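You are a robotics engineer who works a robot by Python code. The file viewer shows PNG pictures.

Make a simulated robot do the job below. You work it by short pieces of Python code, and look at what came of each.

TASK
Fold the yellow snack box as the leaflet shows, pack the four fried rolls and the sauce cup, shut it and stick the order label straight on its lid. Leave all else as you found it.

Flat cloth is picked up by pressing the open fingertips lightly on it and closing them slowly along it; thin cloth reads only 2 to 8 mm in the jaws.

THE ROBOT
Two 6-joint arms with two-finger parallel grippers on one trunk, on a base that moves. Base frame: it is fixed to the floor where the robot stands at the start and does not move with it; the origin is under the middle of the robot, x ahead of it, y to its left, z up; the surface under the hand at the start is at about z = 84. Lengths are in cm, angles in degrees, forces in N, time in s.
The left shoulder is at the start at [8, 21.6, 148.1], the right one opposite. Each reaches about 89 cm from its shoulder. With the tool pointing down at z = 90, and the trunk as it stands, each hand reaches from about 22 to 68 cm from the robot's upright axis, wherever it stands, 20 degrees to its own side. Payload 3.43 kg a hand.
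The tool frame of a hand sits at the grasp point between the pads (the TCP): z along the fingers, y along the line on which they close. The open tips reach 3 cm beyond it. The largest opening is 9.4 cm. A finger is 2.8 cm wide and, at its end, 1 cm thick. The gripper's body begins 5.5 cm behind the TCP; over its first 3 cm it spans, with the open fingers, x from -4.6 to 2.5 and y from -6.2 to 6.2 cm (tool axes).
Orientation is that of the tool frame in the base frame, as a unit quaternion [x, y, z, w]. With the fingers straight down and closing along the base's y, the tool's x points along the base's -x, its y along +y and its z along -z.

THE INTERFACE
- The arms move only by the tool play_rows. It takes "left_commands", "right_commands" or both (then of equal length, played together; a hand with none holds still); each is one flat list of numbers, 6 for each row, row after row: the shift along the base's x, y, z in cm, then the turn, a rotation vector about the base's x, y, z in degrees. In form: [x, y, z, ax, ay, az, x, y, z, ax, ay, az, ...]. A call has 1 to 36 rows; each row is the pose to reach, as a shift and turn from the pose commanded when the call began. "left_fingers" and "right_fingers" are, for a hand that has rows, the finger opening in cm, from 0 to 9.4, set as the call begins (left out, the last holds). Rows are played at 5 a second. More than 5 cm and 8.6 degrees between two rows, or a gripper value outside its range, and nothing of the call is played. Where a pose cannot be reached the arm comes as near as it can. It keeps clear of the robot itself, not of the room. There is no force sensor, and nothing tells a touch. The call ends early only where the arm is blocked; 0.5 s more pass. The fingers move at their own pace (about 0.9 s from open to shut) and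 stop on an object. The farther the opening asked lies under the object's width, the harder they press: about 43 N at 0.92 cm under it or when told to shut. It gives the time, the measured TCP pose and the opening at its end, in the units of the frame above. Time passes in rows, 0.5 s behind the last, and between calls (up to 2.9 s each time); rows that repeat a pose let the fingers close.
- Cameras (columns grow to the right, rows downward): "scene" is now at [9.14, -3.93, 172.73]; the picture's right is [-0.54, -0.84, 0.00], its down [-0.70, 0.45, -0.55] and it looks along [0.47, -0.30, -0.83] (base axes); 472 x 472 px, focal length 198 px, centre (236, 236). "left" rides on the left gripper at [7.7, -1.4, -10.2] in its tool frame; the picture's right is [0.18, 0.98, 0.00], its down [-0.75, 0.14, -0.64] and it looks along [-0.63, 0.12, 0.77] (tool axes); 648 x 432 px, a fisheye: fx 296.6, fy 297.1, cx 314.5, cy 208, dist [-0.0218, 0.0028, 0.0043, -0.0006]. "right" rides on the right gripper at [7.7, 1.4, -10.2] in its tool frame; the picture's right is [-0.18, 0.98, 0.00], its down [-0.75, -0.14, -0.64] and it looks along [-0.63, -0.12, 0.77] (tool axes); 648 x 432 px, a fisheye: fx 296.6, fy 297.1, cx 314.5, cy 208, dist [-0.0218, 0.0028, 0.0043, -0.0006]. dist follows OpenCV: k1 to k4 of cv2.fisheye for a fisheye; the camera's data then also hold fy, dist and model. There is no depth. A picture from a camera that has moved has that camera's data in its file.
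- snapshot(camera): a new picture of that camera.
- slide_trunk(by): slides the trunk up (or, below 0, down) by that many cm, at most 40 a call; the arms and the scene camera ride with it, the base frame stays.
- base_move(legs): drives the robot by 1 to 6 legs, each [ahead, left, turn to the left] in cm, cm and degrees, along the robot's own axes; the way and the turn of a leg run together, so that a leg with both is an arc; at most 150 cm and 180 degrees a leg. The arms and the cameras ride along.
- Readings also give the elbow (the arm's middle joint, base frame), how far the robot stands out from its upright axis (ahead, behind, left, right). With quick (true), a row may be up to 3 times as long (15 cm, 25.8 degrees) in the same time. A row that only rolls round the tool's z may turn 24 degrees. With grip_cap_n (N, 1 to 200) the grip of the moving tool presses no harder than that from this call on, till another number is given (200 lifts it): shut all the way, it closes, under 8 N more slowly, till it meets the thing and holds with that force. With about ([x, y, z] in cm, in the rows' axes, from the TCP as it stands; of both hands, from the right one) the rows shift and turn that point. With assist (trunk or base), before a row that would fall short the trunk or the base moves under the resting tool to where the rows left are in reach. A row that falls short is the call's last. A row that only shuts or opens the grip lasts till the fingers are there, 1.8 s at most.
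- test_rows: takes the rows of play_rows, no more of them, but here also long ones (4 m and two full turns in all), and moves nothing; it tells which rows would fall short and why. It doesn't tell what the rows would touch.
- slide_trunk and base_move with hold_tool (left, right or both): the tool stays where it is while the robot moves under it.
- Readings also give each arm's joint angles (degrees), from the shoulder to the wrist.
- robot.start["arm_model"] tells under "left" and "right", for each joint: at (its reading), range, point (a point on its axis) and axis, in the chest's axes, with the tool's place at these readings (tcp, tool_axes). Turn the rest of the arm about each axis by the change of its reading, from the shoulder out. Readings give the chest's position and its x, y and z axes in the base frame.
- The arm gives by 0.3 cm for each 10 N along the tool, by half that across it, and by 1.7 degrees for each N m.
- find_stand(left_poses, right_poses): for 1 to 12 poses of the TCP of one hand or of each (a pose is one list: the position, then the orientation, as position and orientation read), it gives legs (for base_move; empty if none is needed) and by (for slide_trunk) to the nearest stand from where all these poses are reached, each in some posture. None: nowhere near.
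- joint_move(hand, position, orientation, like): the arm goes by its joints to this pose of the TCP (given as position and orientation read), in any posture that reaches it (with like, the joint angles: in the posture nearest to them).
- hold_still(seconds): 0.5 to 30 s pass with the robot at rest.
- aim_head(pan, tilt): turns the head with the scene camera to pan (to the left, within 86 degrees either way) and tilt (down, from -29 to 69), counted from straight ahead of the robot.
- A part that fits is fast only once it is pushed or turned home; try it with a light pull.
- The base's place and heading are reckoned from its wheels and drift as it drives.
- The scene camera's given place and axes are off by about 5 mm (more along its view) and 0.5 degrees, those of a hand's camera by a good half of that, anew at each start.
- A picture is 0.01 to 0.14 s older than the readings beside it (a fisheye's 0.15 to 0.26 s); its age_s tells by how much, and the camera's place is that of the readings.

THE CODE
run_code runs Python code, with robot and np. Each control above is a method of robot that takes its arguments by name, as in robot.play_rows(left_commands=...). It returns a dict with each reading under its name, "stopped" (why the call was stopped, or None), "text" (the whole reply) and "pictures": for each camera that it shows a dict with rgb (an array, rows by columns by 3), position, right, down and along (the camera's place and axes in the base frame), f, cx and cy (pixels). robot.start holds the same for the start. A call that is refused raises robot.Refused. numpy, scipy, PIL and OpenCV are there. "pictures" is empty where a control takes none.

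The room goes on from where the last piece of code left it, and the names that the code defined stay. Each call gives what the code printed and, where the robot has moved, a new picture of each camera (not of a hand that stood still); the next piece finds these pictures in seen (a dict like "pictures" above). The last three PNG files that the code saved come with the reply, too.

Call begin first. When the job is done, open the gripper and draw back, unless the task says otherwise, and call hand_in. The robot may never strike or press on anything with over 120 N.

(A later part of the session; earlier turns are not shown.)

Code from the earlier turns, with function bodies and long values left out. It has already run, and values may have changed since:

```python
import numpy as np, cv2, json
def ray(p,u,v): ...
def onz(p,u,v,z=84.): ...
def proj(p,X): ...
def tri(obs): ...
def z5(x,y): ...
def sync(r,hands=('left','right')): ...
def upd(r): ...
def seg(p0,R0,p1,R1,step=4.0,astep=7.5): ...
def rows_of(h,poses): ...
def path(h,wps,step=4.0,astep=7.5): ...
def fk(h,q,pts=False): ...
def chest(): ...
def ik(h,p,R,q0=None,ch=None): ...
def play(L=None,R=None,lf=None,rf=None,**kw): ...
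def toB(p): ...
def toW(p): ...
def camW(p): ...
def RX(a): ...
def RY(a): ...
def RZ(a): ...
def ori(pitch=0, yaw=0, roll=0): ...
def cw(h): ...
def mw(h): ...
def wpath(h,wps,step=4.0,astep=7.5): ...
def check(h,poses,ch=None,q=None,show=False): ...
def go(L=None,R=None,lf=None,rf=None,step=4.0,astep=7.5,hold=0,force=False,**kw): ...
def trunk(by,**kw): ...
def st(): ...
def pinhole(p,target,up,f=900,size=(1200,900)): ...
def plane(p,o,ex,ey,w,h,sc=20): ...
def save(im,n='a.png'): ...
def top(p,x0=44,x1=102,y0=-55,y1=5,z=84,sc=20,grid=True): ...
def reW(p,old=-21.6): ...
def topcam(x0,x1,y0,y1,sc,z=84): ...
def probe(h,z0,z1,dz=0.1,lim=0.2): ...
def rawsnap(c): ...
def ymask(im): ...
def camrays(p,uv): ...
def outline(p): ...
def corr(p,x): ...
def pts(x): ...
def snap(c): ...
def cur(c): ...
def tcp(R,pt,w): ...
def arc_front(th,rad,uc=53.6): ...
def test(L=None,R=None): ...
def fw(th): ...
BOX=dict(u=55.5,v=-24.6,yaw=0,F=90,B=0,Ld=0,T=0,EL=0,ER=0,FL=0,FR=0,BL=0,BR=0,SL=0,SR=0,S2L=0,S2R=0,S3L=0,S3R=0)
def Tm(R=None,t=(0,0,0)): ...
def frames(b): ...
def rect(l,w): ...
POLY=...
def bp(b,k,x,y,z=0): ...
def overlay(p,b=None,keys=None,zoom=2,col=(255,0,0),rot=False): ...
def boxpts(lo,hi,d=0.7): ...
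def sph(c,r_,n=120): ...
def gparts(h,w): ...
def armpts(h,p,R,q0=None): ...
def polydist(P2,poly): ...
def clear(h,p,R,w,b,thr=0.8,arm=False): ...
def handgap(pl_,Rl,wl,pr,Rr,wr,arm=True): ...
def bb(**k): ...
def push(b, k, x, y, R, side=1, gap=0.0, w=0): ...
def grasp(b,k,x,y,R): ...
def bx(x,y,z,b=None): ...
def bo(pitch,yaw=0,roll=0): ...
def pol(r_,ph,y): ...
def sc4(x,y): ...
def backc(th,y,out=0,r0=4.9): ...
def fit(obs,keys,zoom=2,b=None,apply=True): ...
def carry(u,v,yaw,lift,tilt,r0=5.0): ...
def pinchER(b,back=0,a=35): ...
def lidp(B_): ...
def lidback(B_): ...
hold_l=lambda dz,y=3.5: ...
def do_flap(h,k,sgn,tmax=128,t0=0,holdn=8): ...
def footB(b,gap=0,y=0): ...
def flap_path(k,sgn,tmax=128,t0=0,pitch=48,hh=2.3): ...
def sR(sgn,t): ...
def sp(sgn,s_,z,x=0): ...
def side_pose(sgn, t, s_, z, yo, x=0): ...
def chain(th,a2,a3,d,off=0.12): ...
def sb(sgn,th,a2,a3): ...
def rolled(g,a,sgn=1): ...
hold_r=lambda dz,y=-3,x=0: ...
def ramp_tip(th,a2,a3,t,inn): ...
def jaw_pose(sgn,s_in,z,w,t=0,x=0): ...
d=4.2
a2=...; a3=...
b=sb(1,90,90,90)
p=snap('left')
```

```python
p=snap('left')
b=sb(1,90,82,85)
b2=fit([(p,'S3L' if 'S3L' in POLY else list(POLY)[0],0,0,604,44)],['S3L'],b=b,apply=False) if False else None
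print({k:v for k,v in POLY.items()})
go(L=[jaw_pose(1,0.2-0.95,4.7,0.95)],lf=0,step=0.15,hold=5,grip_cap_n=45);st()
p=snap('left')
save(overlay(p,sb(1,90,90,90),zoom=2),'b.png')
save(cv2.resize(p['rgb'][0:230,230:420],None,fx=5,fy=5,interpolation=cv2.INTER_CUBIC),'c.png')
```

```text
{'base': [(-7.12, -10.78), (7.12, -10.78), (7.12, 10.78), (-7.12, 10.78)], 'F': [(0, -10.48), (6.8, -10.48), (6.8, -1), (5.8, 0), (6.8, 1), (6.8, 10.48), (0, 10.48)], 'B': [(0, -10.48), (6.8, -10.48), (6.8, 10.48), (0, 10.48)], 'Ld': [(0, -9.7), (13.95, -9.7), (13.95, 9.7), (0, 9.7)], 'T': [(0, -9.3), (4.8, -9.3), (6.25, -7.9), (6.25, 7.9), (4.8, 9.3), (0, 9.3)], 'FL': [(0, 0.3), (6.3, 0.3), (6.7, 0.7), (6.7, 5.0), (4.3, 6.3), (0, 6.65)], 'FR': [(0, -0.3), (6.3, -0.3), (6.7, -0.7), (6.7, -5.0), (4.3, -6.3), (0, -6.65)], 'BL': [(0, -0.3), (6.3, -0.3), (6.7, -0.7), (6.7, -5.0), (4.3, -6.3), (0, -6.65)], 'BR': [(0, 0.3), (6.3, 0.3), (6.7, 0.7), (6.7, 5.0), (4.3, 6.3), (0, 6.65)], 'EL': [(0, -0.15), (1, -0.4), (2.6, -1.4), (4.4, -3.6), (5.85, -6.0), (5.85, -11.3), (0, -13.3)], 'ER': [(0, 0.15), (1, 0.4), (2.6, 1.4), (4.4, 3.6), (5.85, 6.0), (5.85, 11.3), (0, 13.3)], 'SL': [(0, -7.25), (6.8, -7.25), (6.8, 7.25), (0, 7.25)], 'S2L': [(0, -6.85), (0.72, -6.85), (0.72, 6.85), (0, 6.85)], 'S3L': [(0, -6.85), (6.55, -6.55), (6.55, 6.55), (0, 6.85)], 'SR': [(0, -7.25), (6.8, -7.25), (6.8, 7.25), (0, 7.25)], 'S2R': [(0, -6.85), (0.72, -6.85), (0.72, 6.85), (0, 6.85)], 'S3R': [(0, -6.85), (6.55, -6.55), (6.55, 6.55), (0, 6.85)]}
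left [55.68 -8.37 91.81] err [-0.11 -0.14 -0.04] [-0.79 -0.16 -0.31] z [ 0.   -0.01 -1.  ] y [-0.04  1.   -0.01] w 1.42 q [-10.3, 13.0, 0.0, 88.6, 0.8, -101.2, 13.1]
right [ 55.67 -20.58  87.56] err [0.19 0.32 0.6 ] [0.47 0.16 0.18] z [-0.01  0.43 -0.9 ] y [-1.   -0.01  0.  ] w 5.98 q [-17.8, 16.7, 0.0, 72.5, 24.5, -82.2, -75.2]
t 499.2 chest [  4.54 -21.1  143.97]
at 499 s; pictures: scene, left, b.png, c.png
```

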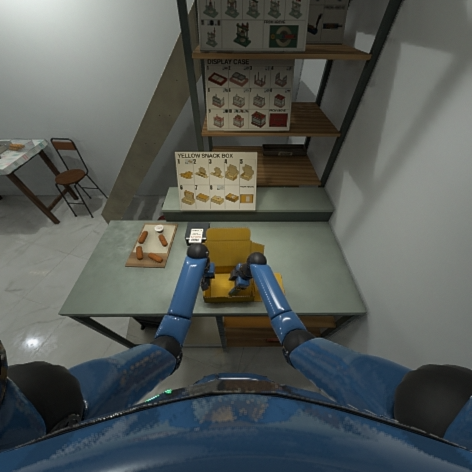

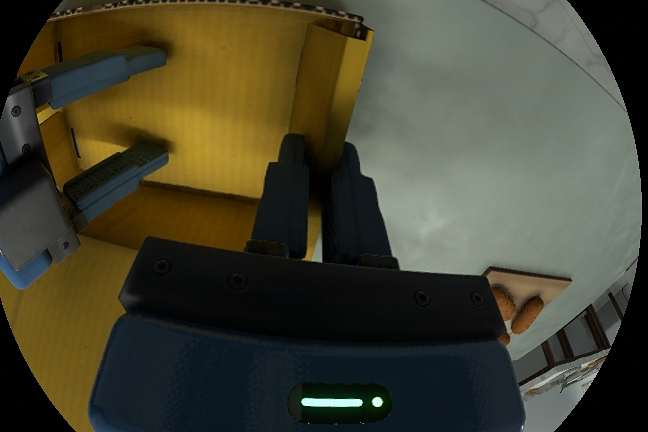

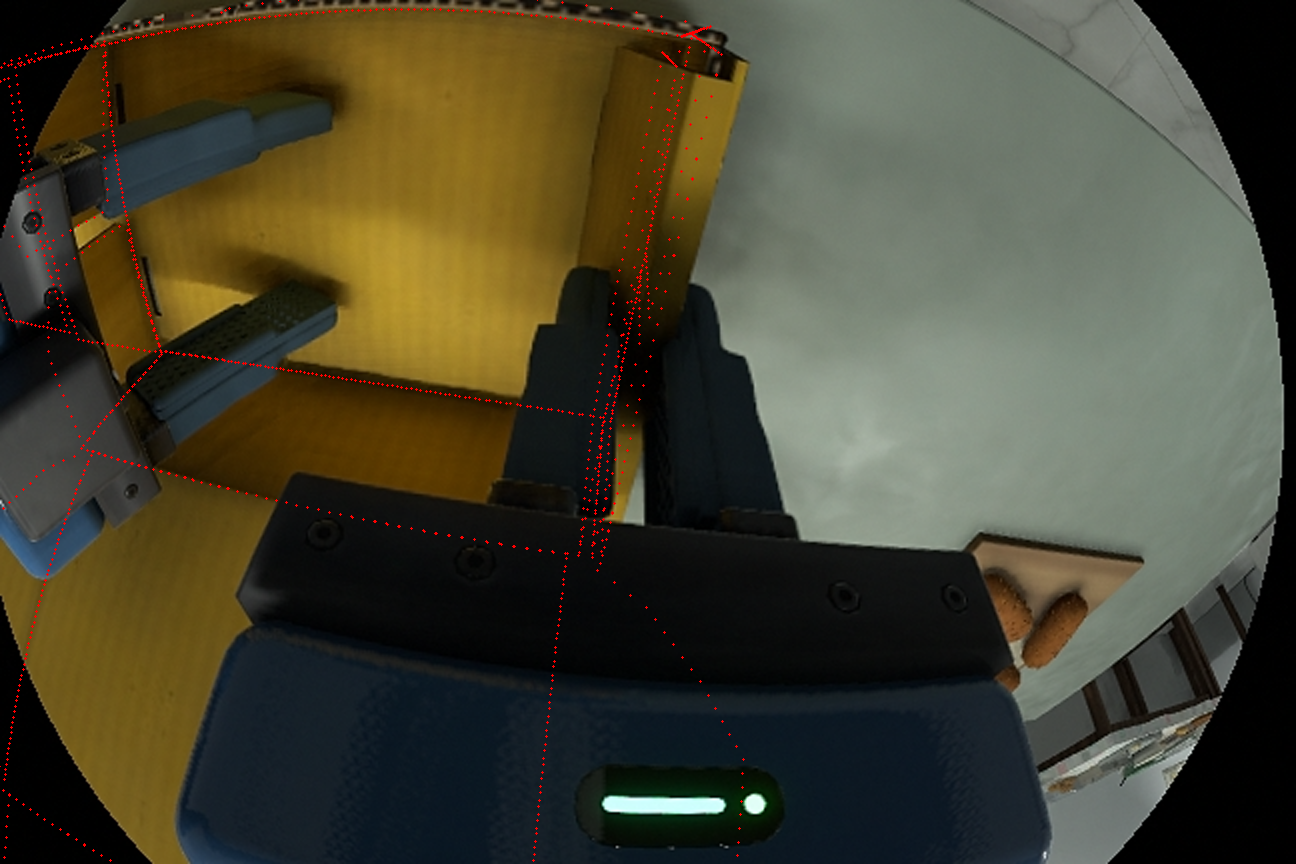

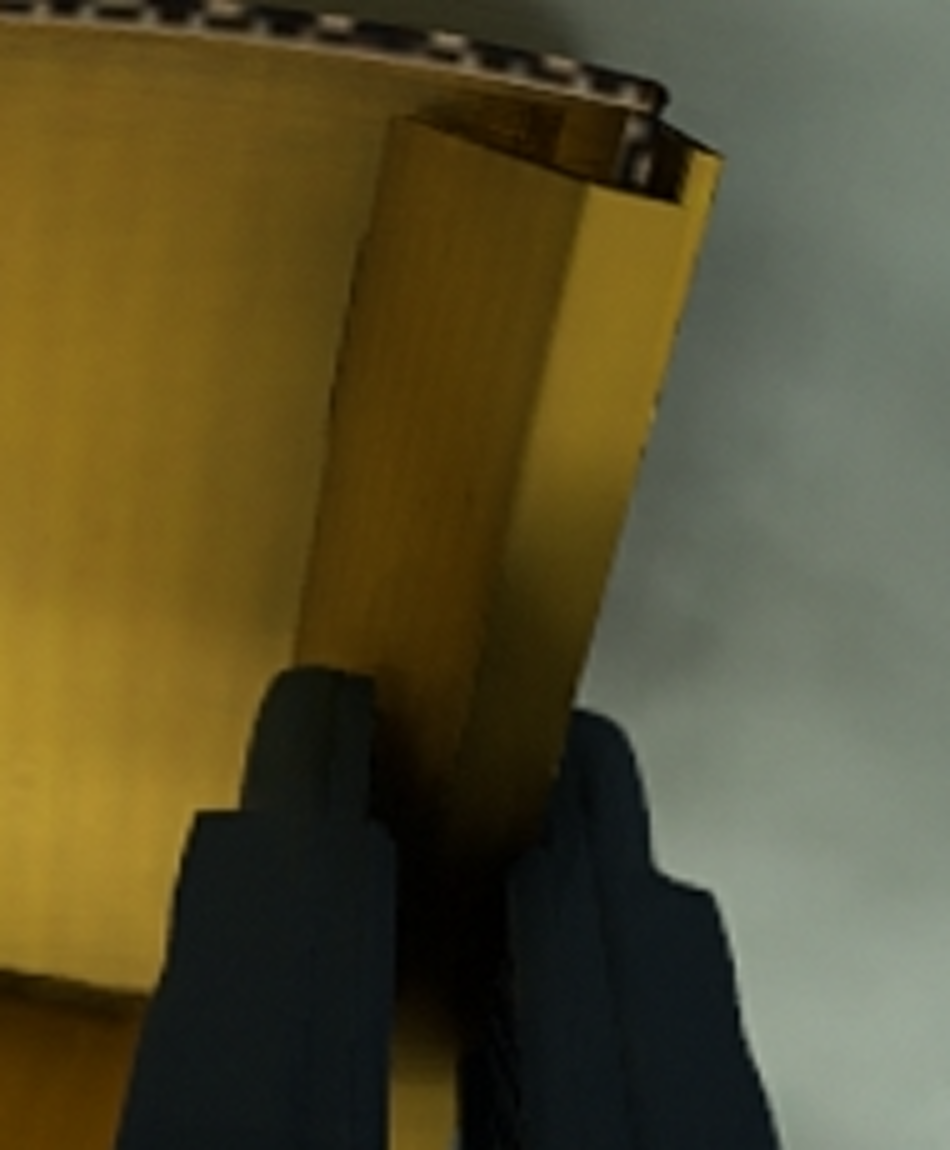

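```python
def wfor(s_in,z,t,gap=0.25): return gap+0.27+(7-z)*np.tan(np.radians(-t))-s_in
pr,Rr=mw('right')
for s_in,z,t in [(-1.7,4.4,0),(-1.9,3.4,-2),(-2.1,2.4,-4),(-2.3,1.3,-5),(-0.7,1.5,-5)]:
    w=wfor(s_in,z,t);p_,R_=jaw_pose(1,s_in,z,w,t)
    print(s_in,z,t,round(w,2),handgap(p_,R_,w,pr,Rr,6),clear('left',p_,R_,w,sb(1,90,85,82),thr=0.5))
```

```text
-1.7 4.4 0 2.22 5.8 {'f+:FL': 0.5, 'f+:SL': 0.4, 'f+:S2L': 0.4, 'f-:S3L': 0.3}
-1.9 3.4 -2 2.55 5.2 {'f+:SL': 0.4, 'f+:S2L': 0.4, 'f-:S3L': 0.3}
-2.1 2.4 -4 2.94 4.9 {'f+:SL': 0.4, 'f+:S2L': 0.5, 'f-:S3L': 0.2}
-2.3 1.3 -5 3.32 4.6 {'f+:SL': 0.4, 'f+:S2L': 0.4, 'f-:S3L': 0.2}
-0.7 1.5 -5 1.7 5.4 {'f+:SL': 0.4, 'f+:S2L': 0.4, 'f-:BL': 0.5, 'f-:S2L': 0.4, 'f-:S3L': -0.1}
at 499 s; pictures: none, as the robot has not moved
```

```python
for s_in,z,t in [(-1.7,4.5,0),(-1.95,3.4,-2),(-2.15,2.4,-4),(-2.3,1.3,-5)]:
    w=wfor(s_in,z,t,0.35)
    go(L=[jaw_pose(1,s_in,z,w,t)],lf=w,step=0.35,astep=1,hold=1)
    st()
p=snap('left')
save(overlay(p,sb(1,90,85,82),zoom=2),'b.png')
save(cv2.resize(p['rgb'][0:230,230:420],None,fx=5,fy=5,interpolation=cv2.INTER_CUBIC),'c.png')
```

```text
left [55.61 -8.54 91.79] err [-0.2  -0.06  0.14] [ 0.09  0.14 -0.56] z [-0.  0. -1.] y [-0.03  1.    0.  ] w 2.28 q [-11.0, 13.5, 0.0, 87.9, -0.1, -101.6, 13.7]
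right [ 55.75 -20.72  87.55] err [0.27 0.18 0.59] [0.38 0.08 0.09] z [-0.    0.43 -0.9 ] y [-1.   -0.01  0.  ] w 5.94 q [-17.8, 16.7, 0.0, 72.3, 24.4, -82.1, -75.3]
t 500.2 chest [  4.51 -21.07 143.97]
left [55.74 -8.68 90.69] err [-0.08 -0.02  0.09] [-0.02 -0.03 -0.2 ] z [-0.    0.03 -1.  ] y [-0.04  1.    0.03] w 2.72 q [-12.1, 13.6, 0.0, 85.7, -2.0, -99.8, 14.7]
right [ 55.76 -20.72  87.55] err [0.28 0.18 0.59] [0.38 0.08 0.09] z [-0.    0.43 -0.9 ] y [-1.   -0.01  0.  ] w 5.94 q [-17.8, 16.7, 0.0, 72.3, 24.4, -82.1, -75.3]
t 501.3 chest [  4.5  -21.06 143.97]
left [55.54 -8.97 89.73] err [-0.28 -0.2   0.08] [ 0.16  0.11 -0.44] z [-0.    0.07 -1.  ] y [-0.03  1.    0.07] w 3.16 q [-13.2, 13.9, 0.0, 83.5, -3.9, -98.6, 15.3]
right [ 55.75 -20.72  87.55] err [0.27 0.18 0.59] [0.38 0.08 0.09] z [-0.    0.43 -0.9 ] y [-1.   -0.01  0.  ] w 5.94 q [-17.8, 16.7, 0.0, 72.3, 24.4, -82.1, -75.3]
t 502.5 chest [  4.5  -21.08 143.97]
left [55.7  -9.01 88.73] err [-0.12 -0.21  0.14] [ 0.04 -0.24  0.11] z [ 0.    0.09 -1.  ] y [-0.04  1.    0.09] w 3.45 q [-13.7, 14.0, 0.0, 81.7, -4.9, -97.0, 16.2]
right [ 55.75 -20.72  87.55] err [0.27 0.18 0.59] [0.38 0.08 0.09] z [-0.    0.43 -0.9 ] y [-1.   -0.01  0.  ] w 5.94 q [-17.7, 16.7, 0.0, 72.3, 24.4, -82.0, -75.3]
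t 503.7 chest [  4.48 -21.08 143.97]
at 504 s; pictures: scene, left, b.png, c.png
```

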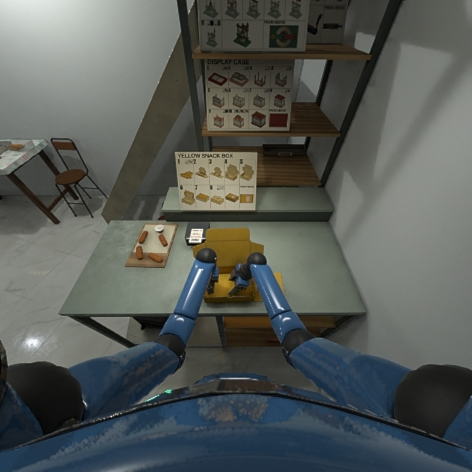

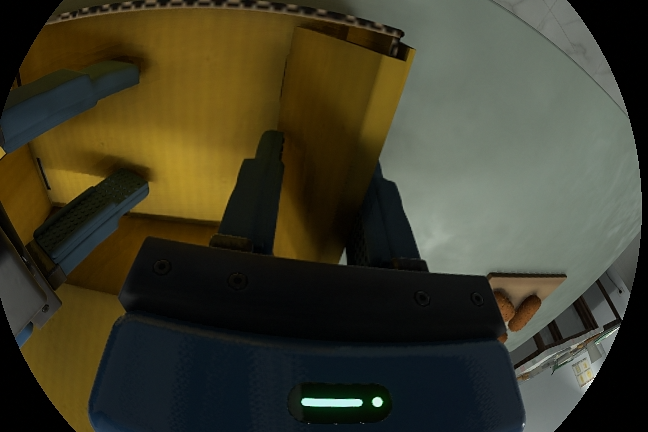

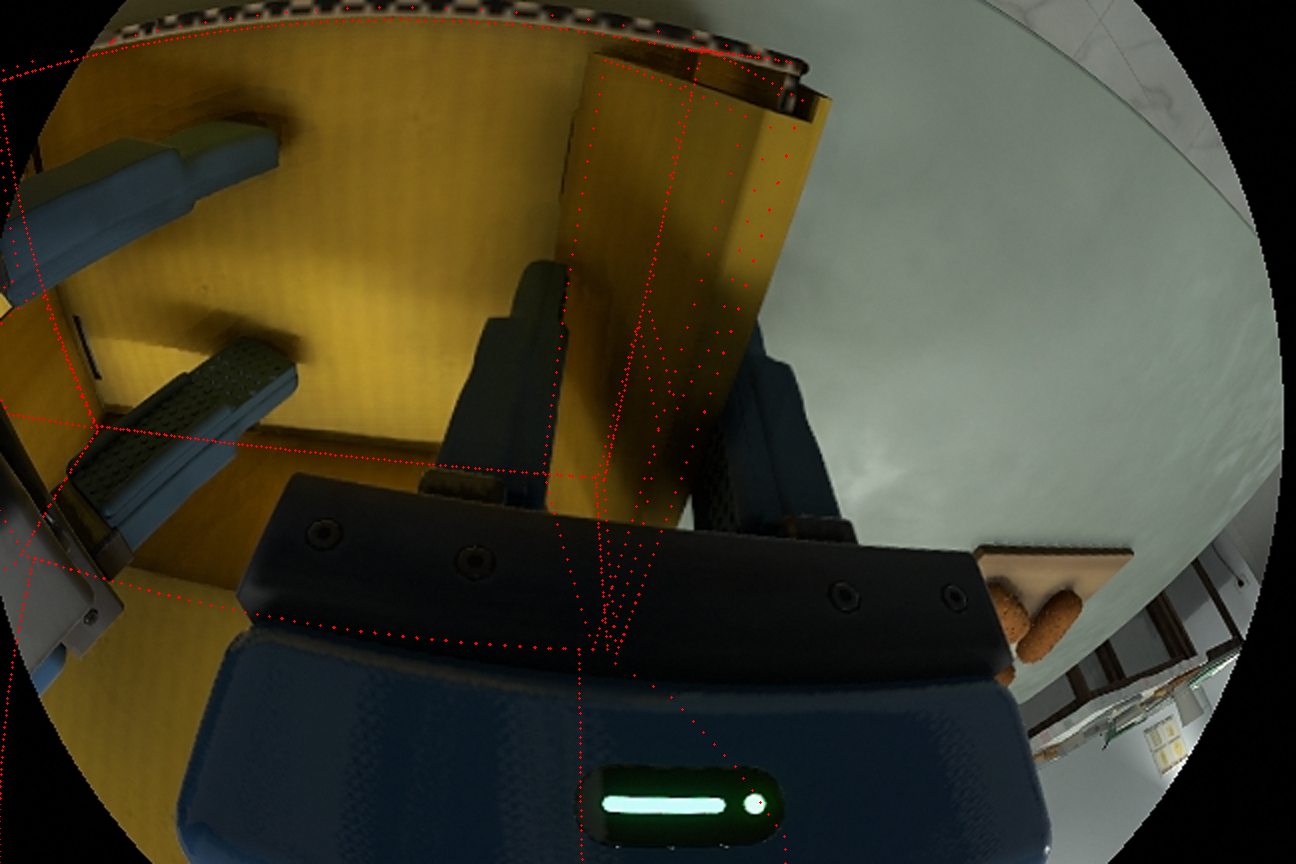

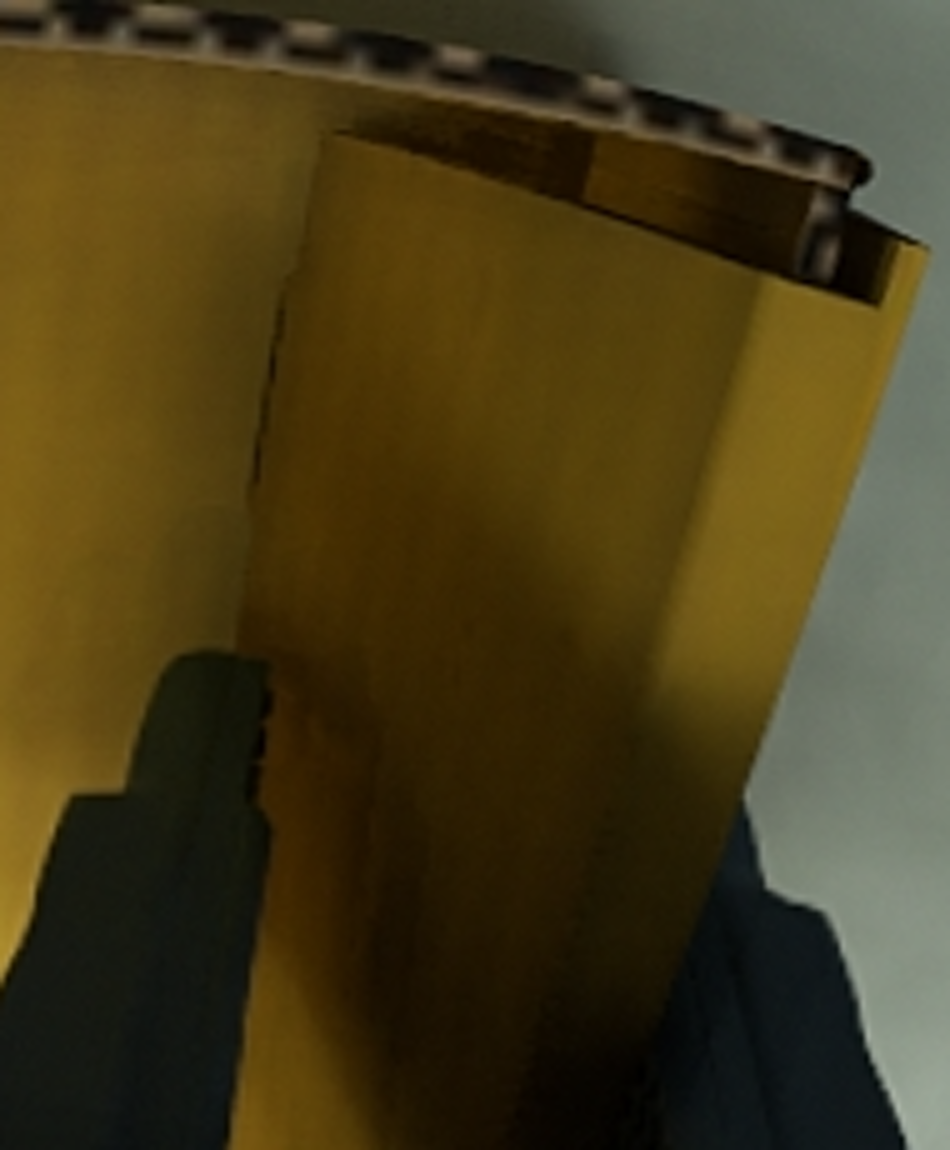

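```python
for s_in,z,t in [(-1.7,1.35,-5),(-1.15,1.5,-5),(-0.6,1.6,-5)]:
    w=wfor(s_in,z,t,0.3)
    go(L=[jaw_pose(1,s_in,z,w,t)],lf=w,step=0.15,astep=1,hold=2)
    print(w);st()
p=snap('left')
save(overlay(p,sb(1,90,90,90),zoom=2),'b.png')
save(cv2.resize(p['rgb'][0:230,230:420],None,fx=5,fy=5,interpolation=cv2.INTER_CUBIC),'c.png')
```

```text
2.7643109489214703
left [55.7  -8.78 88.77] err [-0.11 -0.25  0.16] [-0.57 -0.11 -0.22] z [-0.    0.08 -1.  ] y [-0.04  1.    0.08] w 2.95 q [-13.1, 13.9, 0.0, 81.8, -4.2, -96.9, 15.5]
right [ 55.75 -20.77  87.55] err [0.27 0.12 0.59] [0.23 0.05 0.09] z [-0.    0.43 -0.9 ] y [-1.   -0.01  0.  ] w 5.95 q [-17.8, 16.6, 0.0, 72.3, 24.4, -82.0, -75.2]
t 504.8 chest [  4.5  -21.14 143.97]
2.201187649392582
left [55.71 -8.58 88.79] err [-0.09 -0.32  0.06] [-1.49 -0.17 -0.45] z [-0.    0.06 -1.  ] y [-0.03  1.    0.06] w 2.41 q [-12.4, 13.6, 0.0, 82.6, -3.4, -96.8, 14.8]
right [ 55.75 -20.72  87.56] err [0.27 0.18 0.6 ] [0.38 0.08 0.09] z [-0.    0.43 -0.9 ] y [-1.   -0.01  0.  ] w 5.95 q [-17.8, 16.6, 0.0, 72.4, 24.5, -82.1, -75.2]
t 505.7 chest [  4.53 -21.12 143.97]
1.6424387830399896
left [55.68 -8.23 88.97] err [-0.1  -0.24  0.16] [-1.85 -0.13 -0.33] z [-0.    0.05 -1.  ] y [-0.04  1.    0.05] w 1.99 q [-11.9, 13.3, 0.0, 83.0, -3.0, -96.9, 14.2]
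right [ 55.65 -20.6   87.56] err [0.17 0.3  0.6 ] [0.54 0.07 0.26] z [-0.    0.43 -0.9 ] y [-1.   -0.01  0.  ] w 5.94 q [-17.8, 16.6, 0.0, 72.3, 24.6, -82.0, -75.2]
t 506.6 chest [  4.52 -21.14 143.97]
at 507 s; pictures: scene, left, b.png, c.png
```

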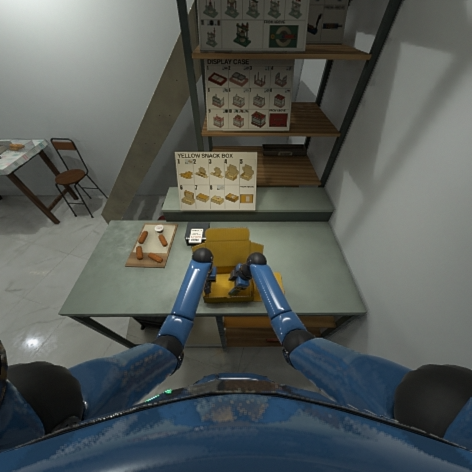

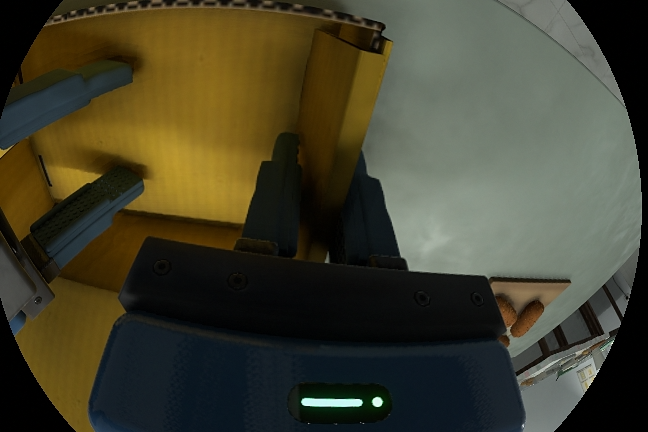

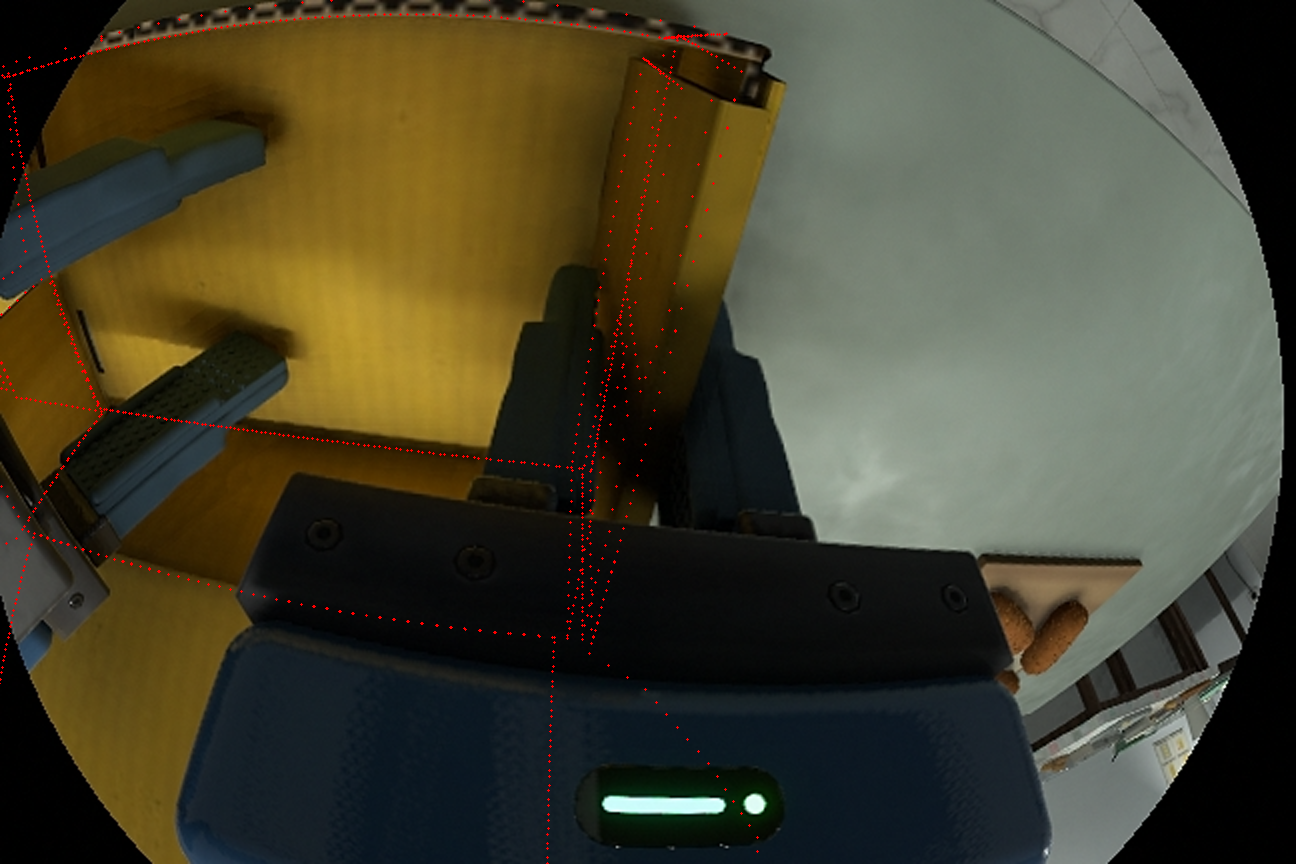

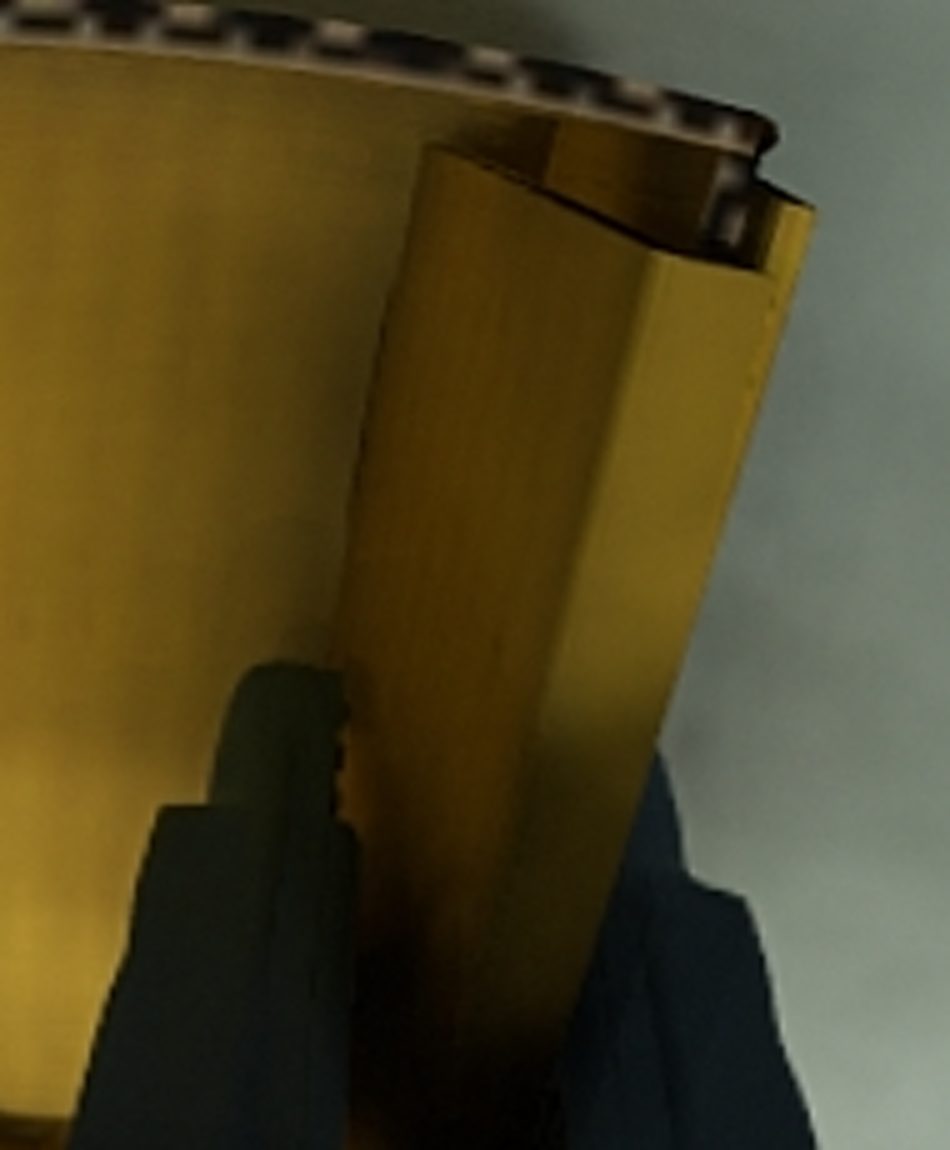

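```python
go(L=[jaw_pose(1,-0.25,1.8,1.4,-6.5)],lf=1.4,step=0.12,astep=0.5,hold=3);st()
p=snap('left')
save(overlay(p,sb(1,90,90,90),zoom=2),'b.png')
save(cv2.resize(p['rgb'][0:230,230:420],None,fx=5,fy=5,interpolation=cv2.INTER_CUBIC),'c.png')
```

```text
left [55.63 -7.96 88.89] err [-0.15 -0.12 -0.12] [-1.23 -0.25 -0.  ] z [-0.    0.09 -1.  ] y [-0.04  0.99  0.09] w 1.65 q [-12.7, 13.6, 0.0, 82.6, -5.2, -97.5, 15.0]
right [ 55.65 -20.6   87.56] err [0.17 0.3  0.6 ] [ 0.33 -0.05  0.23] z [-0.    0.43 -0.9 ] y [-1.   -0.01 -0.  ] w 5.94 q [-17.8, 16.6, 0.0, 72.4, 24.6, -82.1, -75.3]
t 507.9 chest [  4.52 -21.08 143.97]
at 508 s; pictures: scene, left, b.png, c.png
```

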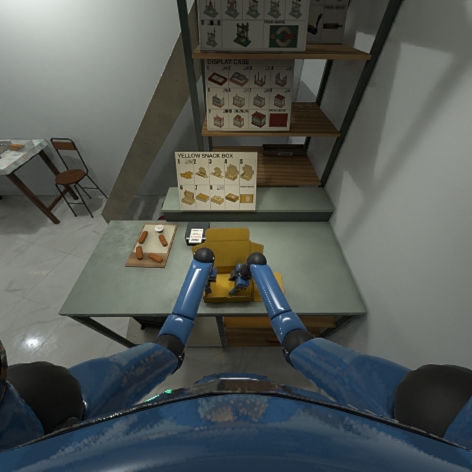

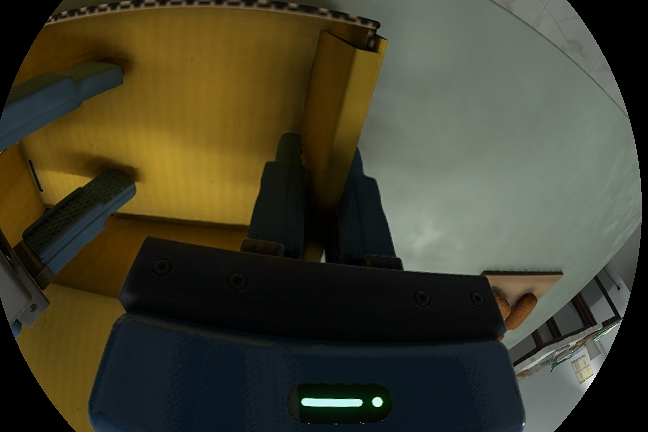

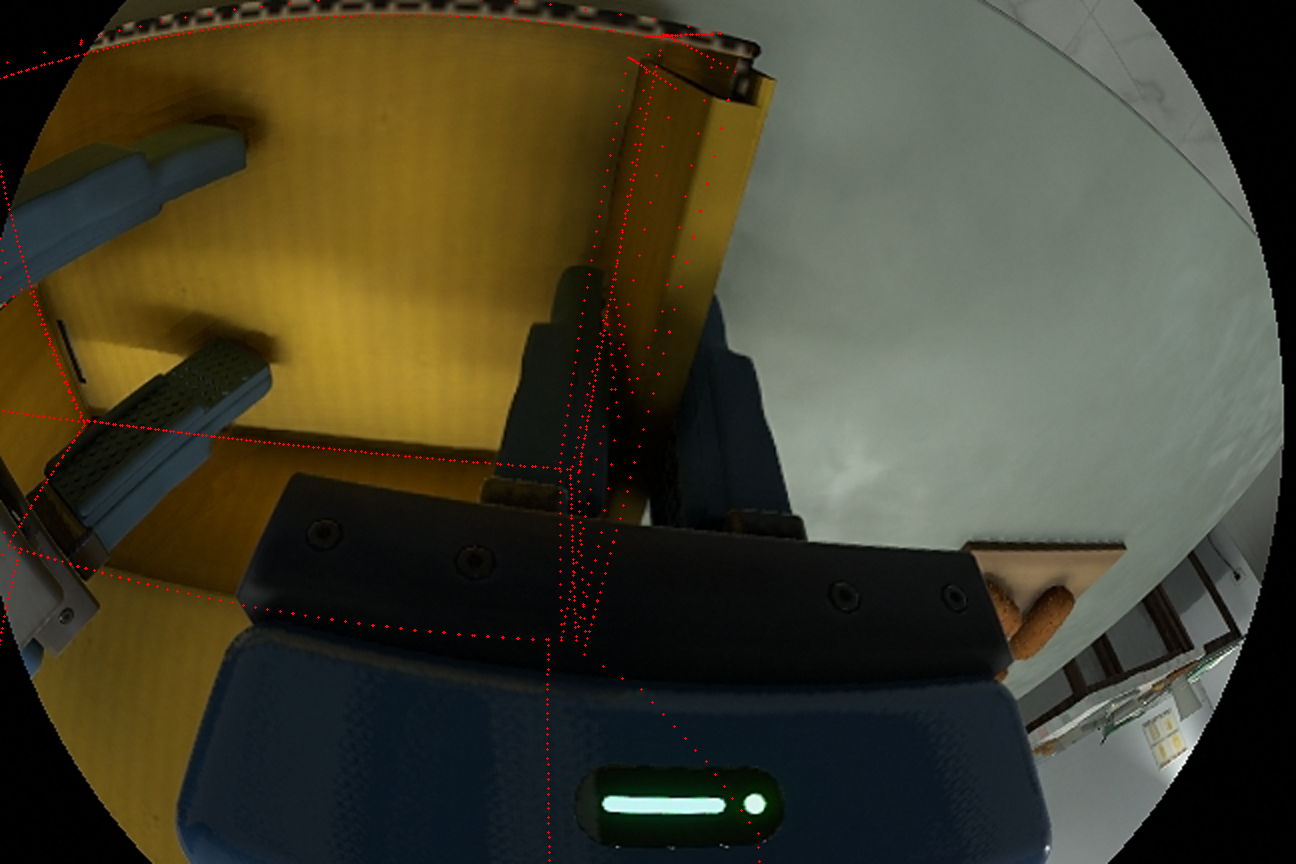

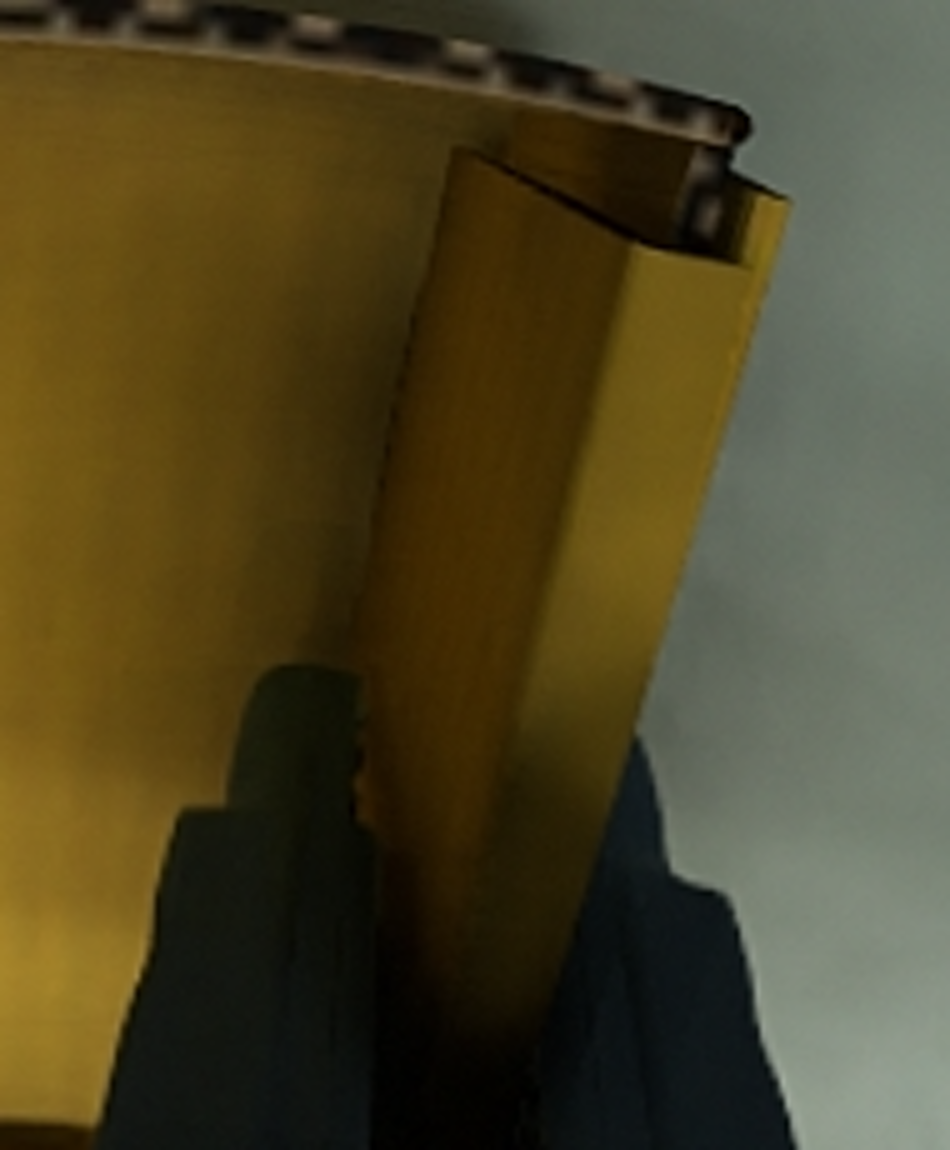

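```python
go(L=[jaw_pose(1,-0.05,1.75,1.2,-7)],lf=1.1,step=0.12,astep=0.5,hold=2);st()
go(L=[jaw_pose(1,-0.05,1.25,1.2,-7)],step=0.12,astep=0.5,hold=3);st()
p=snap('left')
save(cv2.resize(p['rgb'][0:230,230:420],None,fx=5,fy=5,interpolation=cv2.INTER_CUBIC),'a.png')
go(L=[jaw_pose(1,-1.4,1.4,2.9,-5)],lf=2.9,step=0.4,astep=0.5,hold=3);st()
p=snap('left')
save(overlay(p,sb(1,90,90,90),zoom=2),'b.png')
save(cv2.resize(p['rgb'][0:230,230:420],None,fx=5,fy=5,interpolation=cv2.INTER_CUBIC),'c.png')
```

```text
left [55.59 -7.99 89.01] err [-0.19 -0.22  0.06] [-1.51 -0.2  -0.34] z [-0.   0.1 -1. ] y [-0.04  0.99  0.1 ] w 1.47 q [-12.6, 13.6, 0.0, 82.5, -5.3, -97.4, 14.8]
right [ 55.67 -20.61  87.55] err [0.19 0.29 0.59] [0.5  0.   0.14] z [-0.    0.43 -0.9 ] y [-1.   -0.01 -0.  ] w 5.94 q [-17.8, 16.7, 0.0, 72.3, 24.6, -82.0, -75.3]
t 508.6 chest [  4.51 -21.12 143.97]
left [55.59 -7.99 89.01] err [-0.19 -0.22  0.56] [-1.51 -0.2  -0.34] z [-0.   0.1 -1. ] y [-0.04  0.99  0.1 ] w 1.48 q [-12.6, 13.8, 0.0, 82.2, -5.4, -97.3, 14.7]
right [ 55.66 -20.62  87.55] err [0.18 0.28 0.59] [0.5  0.   0.14] z [-0.    0.43 -0.9 ] y [-1.   -0.01 -0.  ] w 5.96 q [-17.8, 16.8, 0.0, 72.0, 24.6, -81.8, -75.3]
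t 510.3 chest [  4.21 -21.27 143.88]
left [55.65 -8.25 88.71] err [-0.14 -0.09  0.05] [-0.25  0.07 -0.33] z [-0.    0.08 -1.  ] y [-0.04  1.    0.08] w 2.91 q [-12.7, 14.0, 0.0, 81.5, -4.6, -96.9, 14.9]
right [ 55.67 -20.6   87.54] err [0.18 0.3  0.58] [ 0.43 -0.06 -0.03] z [-0.    0.43 -0.9 ] y [-1. -0. -0.] w 5.96 q [-17.8, 16.6, 0.0, 72.3, 24.5, -82.0, -75.2]
t 511.8 chest [  4.5  -21.24 143.97]
at 512 s; pictures: scene, left, a.png, b.png, c.png
```

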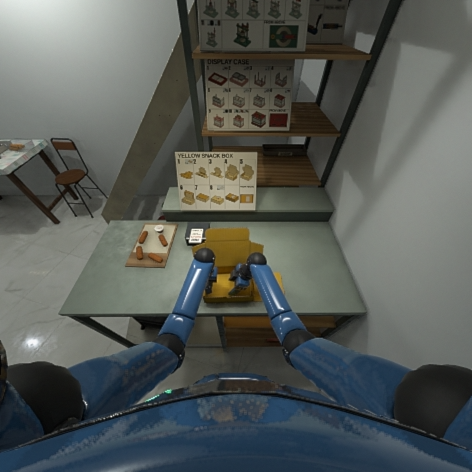

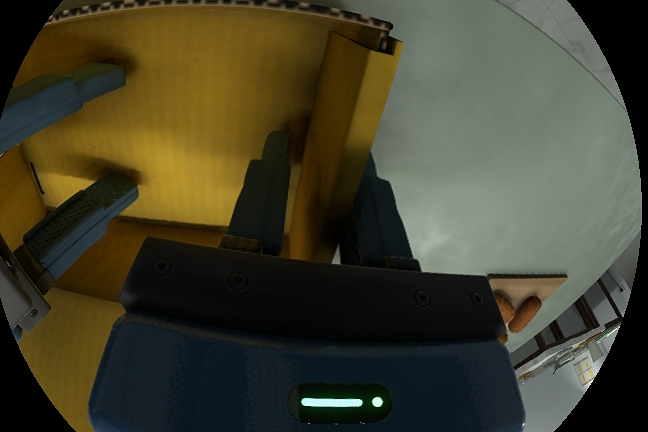

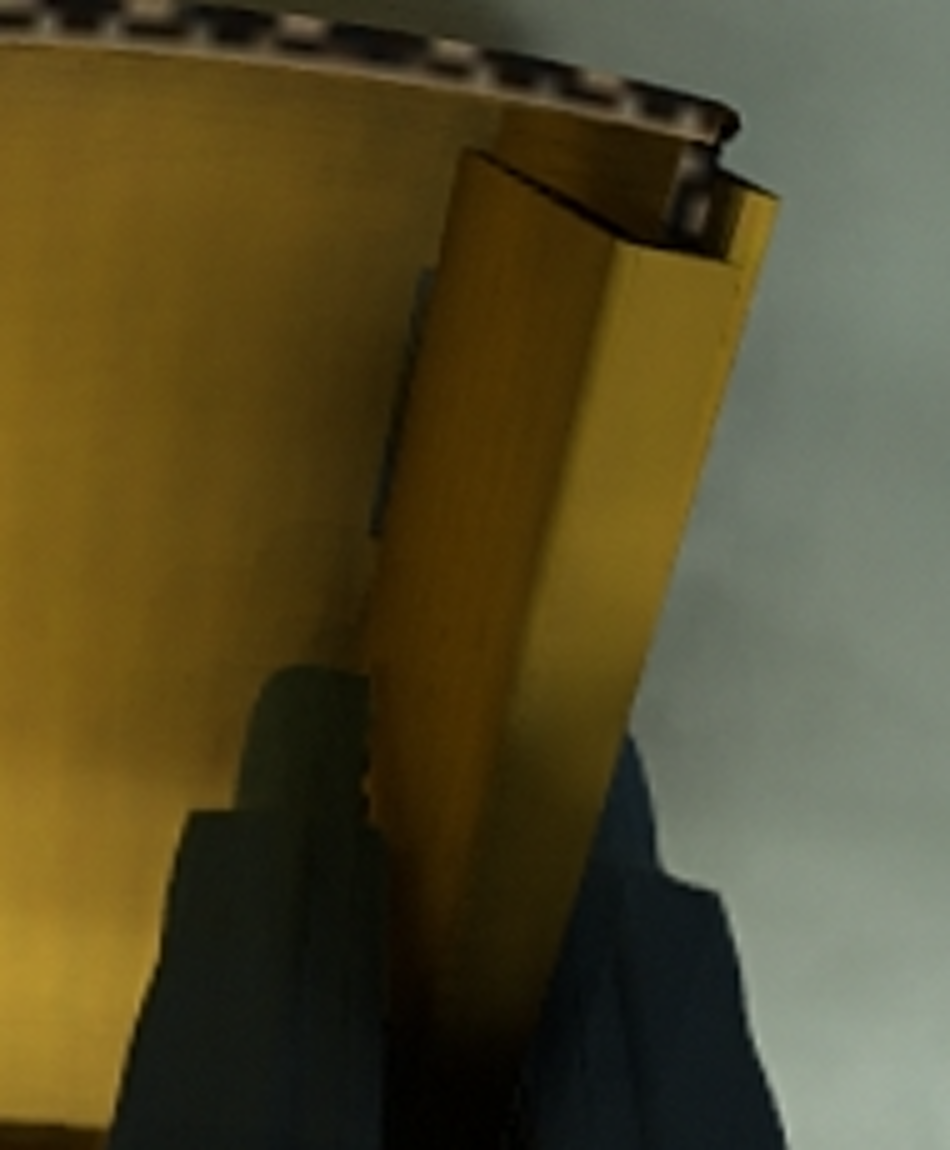

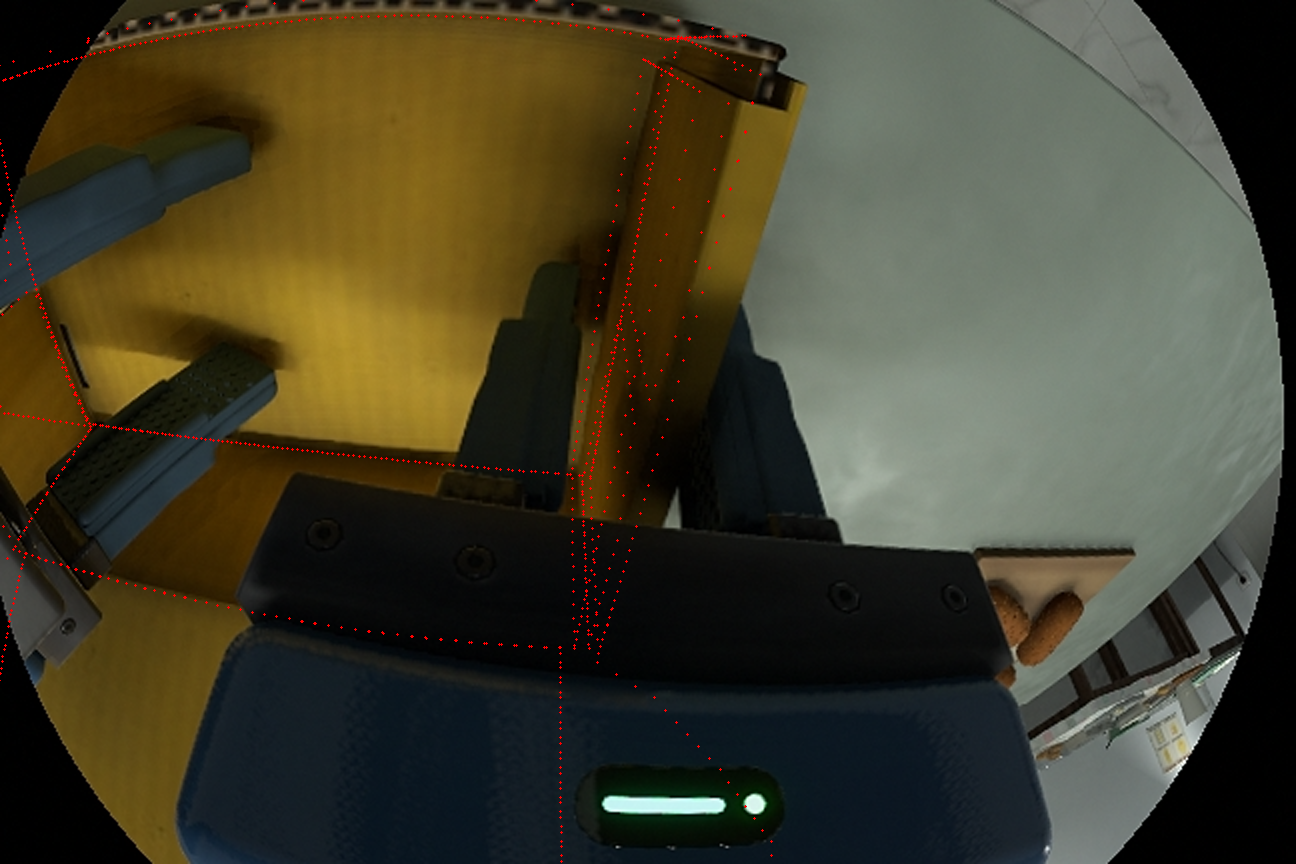

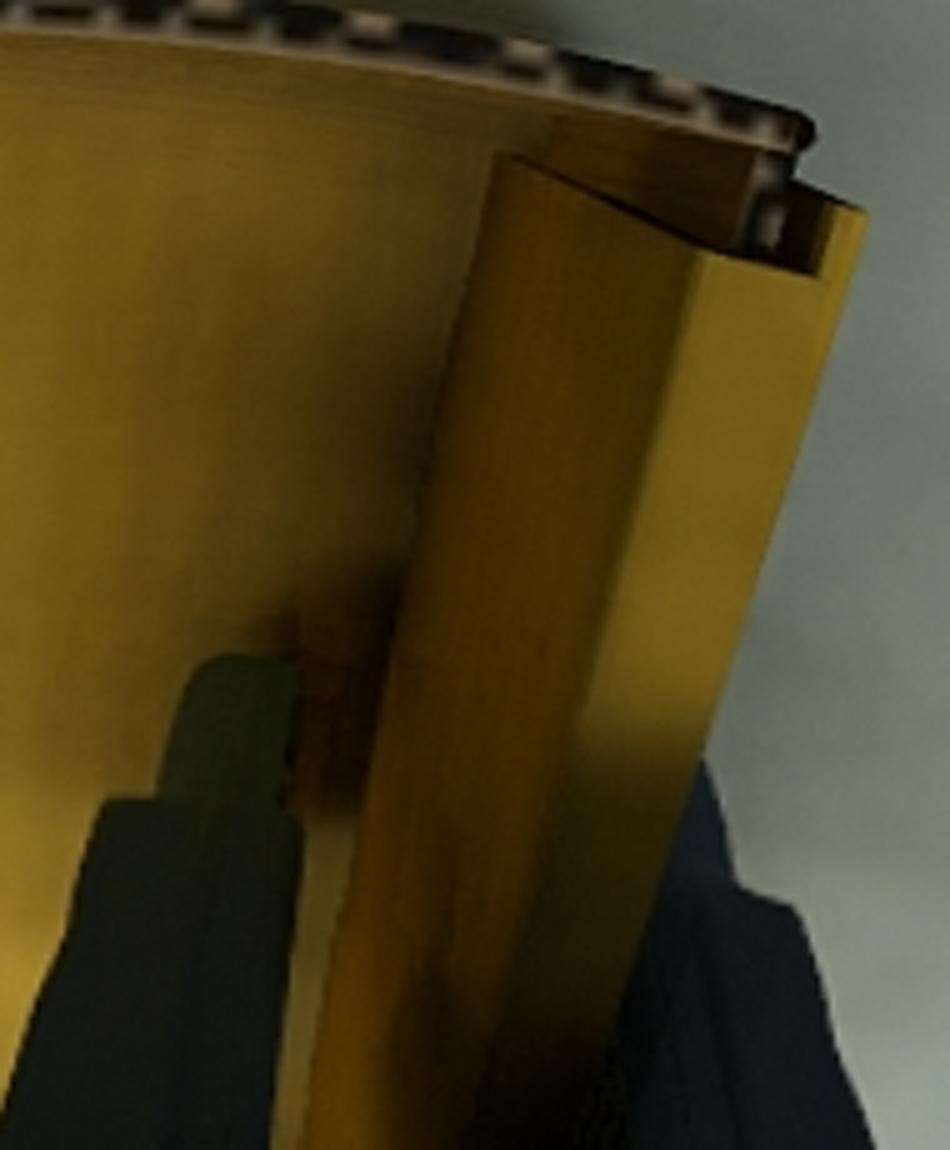

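```python
BOX.update(SL=90,S2L=90,S3L=90)
pr,Rr=cw('right')
go(L=[jaw_pose(1,-1.4,4,2.9,0),jaw_pose(1,-1.4,10,2.9,0)],R=[(pr+[0,0,3],Rr),(pr+[0,-3,12],Rr)],step=2,astep=3)
st()
pL=snap('left');pR=snap('right');pS=snap('scene')
save(overlay(pL,zoom=2),'a.png');save(overlay(pR,zoom=2),'b.png');save(overlay(pS,zoom=4)[700:1600,500:1500],'c.png')
```

```text
left [55.75 -8.1  97.09] err [-0.03 -0.2  -0.06] [ 0.14 -0.09 -0.31] z [ 0.  0. -1.] y [-0.04  1.    0.  ] w 2.91 q [-10.4, 14.5, 0.0, 96.1, -0.1, -110.6, 13.1]
right [ 55.56 -23.78  99.12] err [0.08 0.12 0.16] [ 0.04  0.21 -0.04] z [-0.    0.42 -0.91] y [-1. -0.  0.] w 5.96 q [-14.1, 16.0, 0.0, 94.2, 25.1, -103.0, -69.4]
t 514.4 chest [  4.49 -21.19 144.03]
at 514 s; pictures: scene, right, left, a.png, b.png, c.png
```

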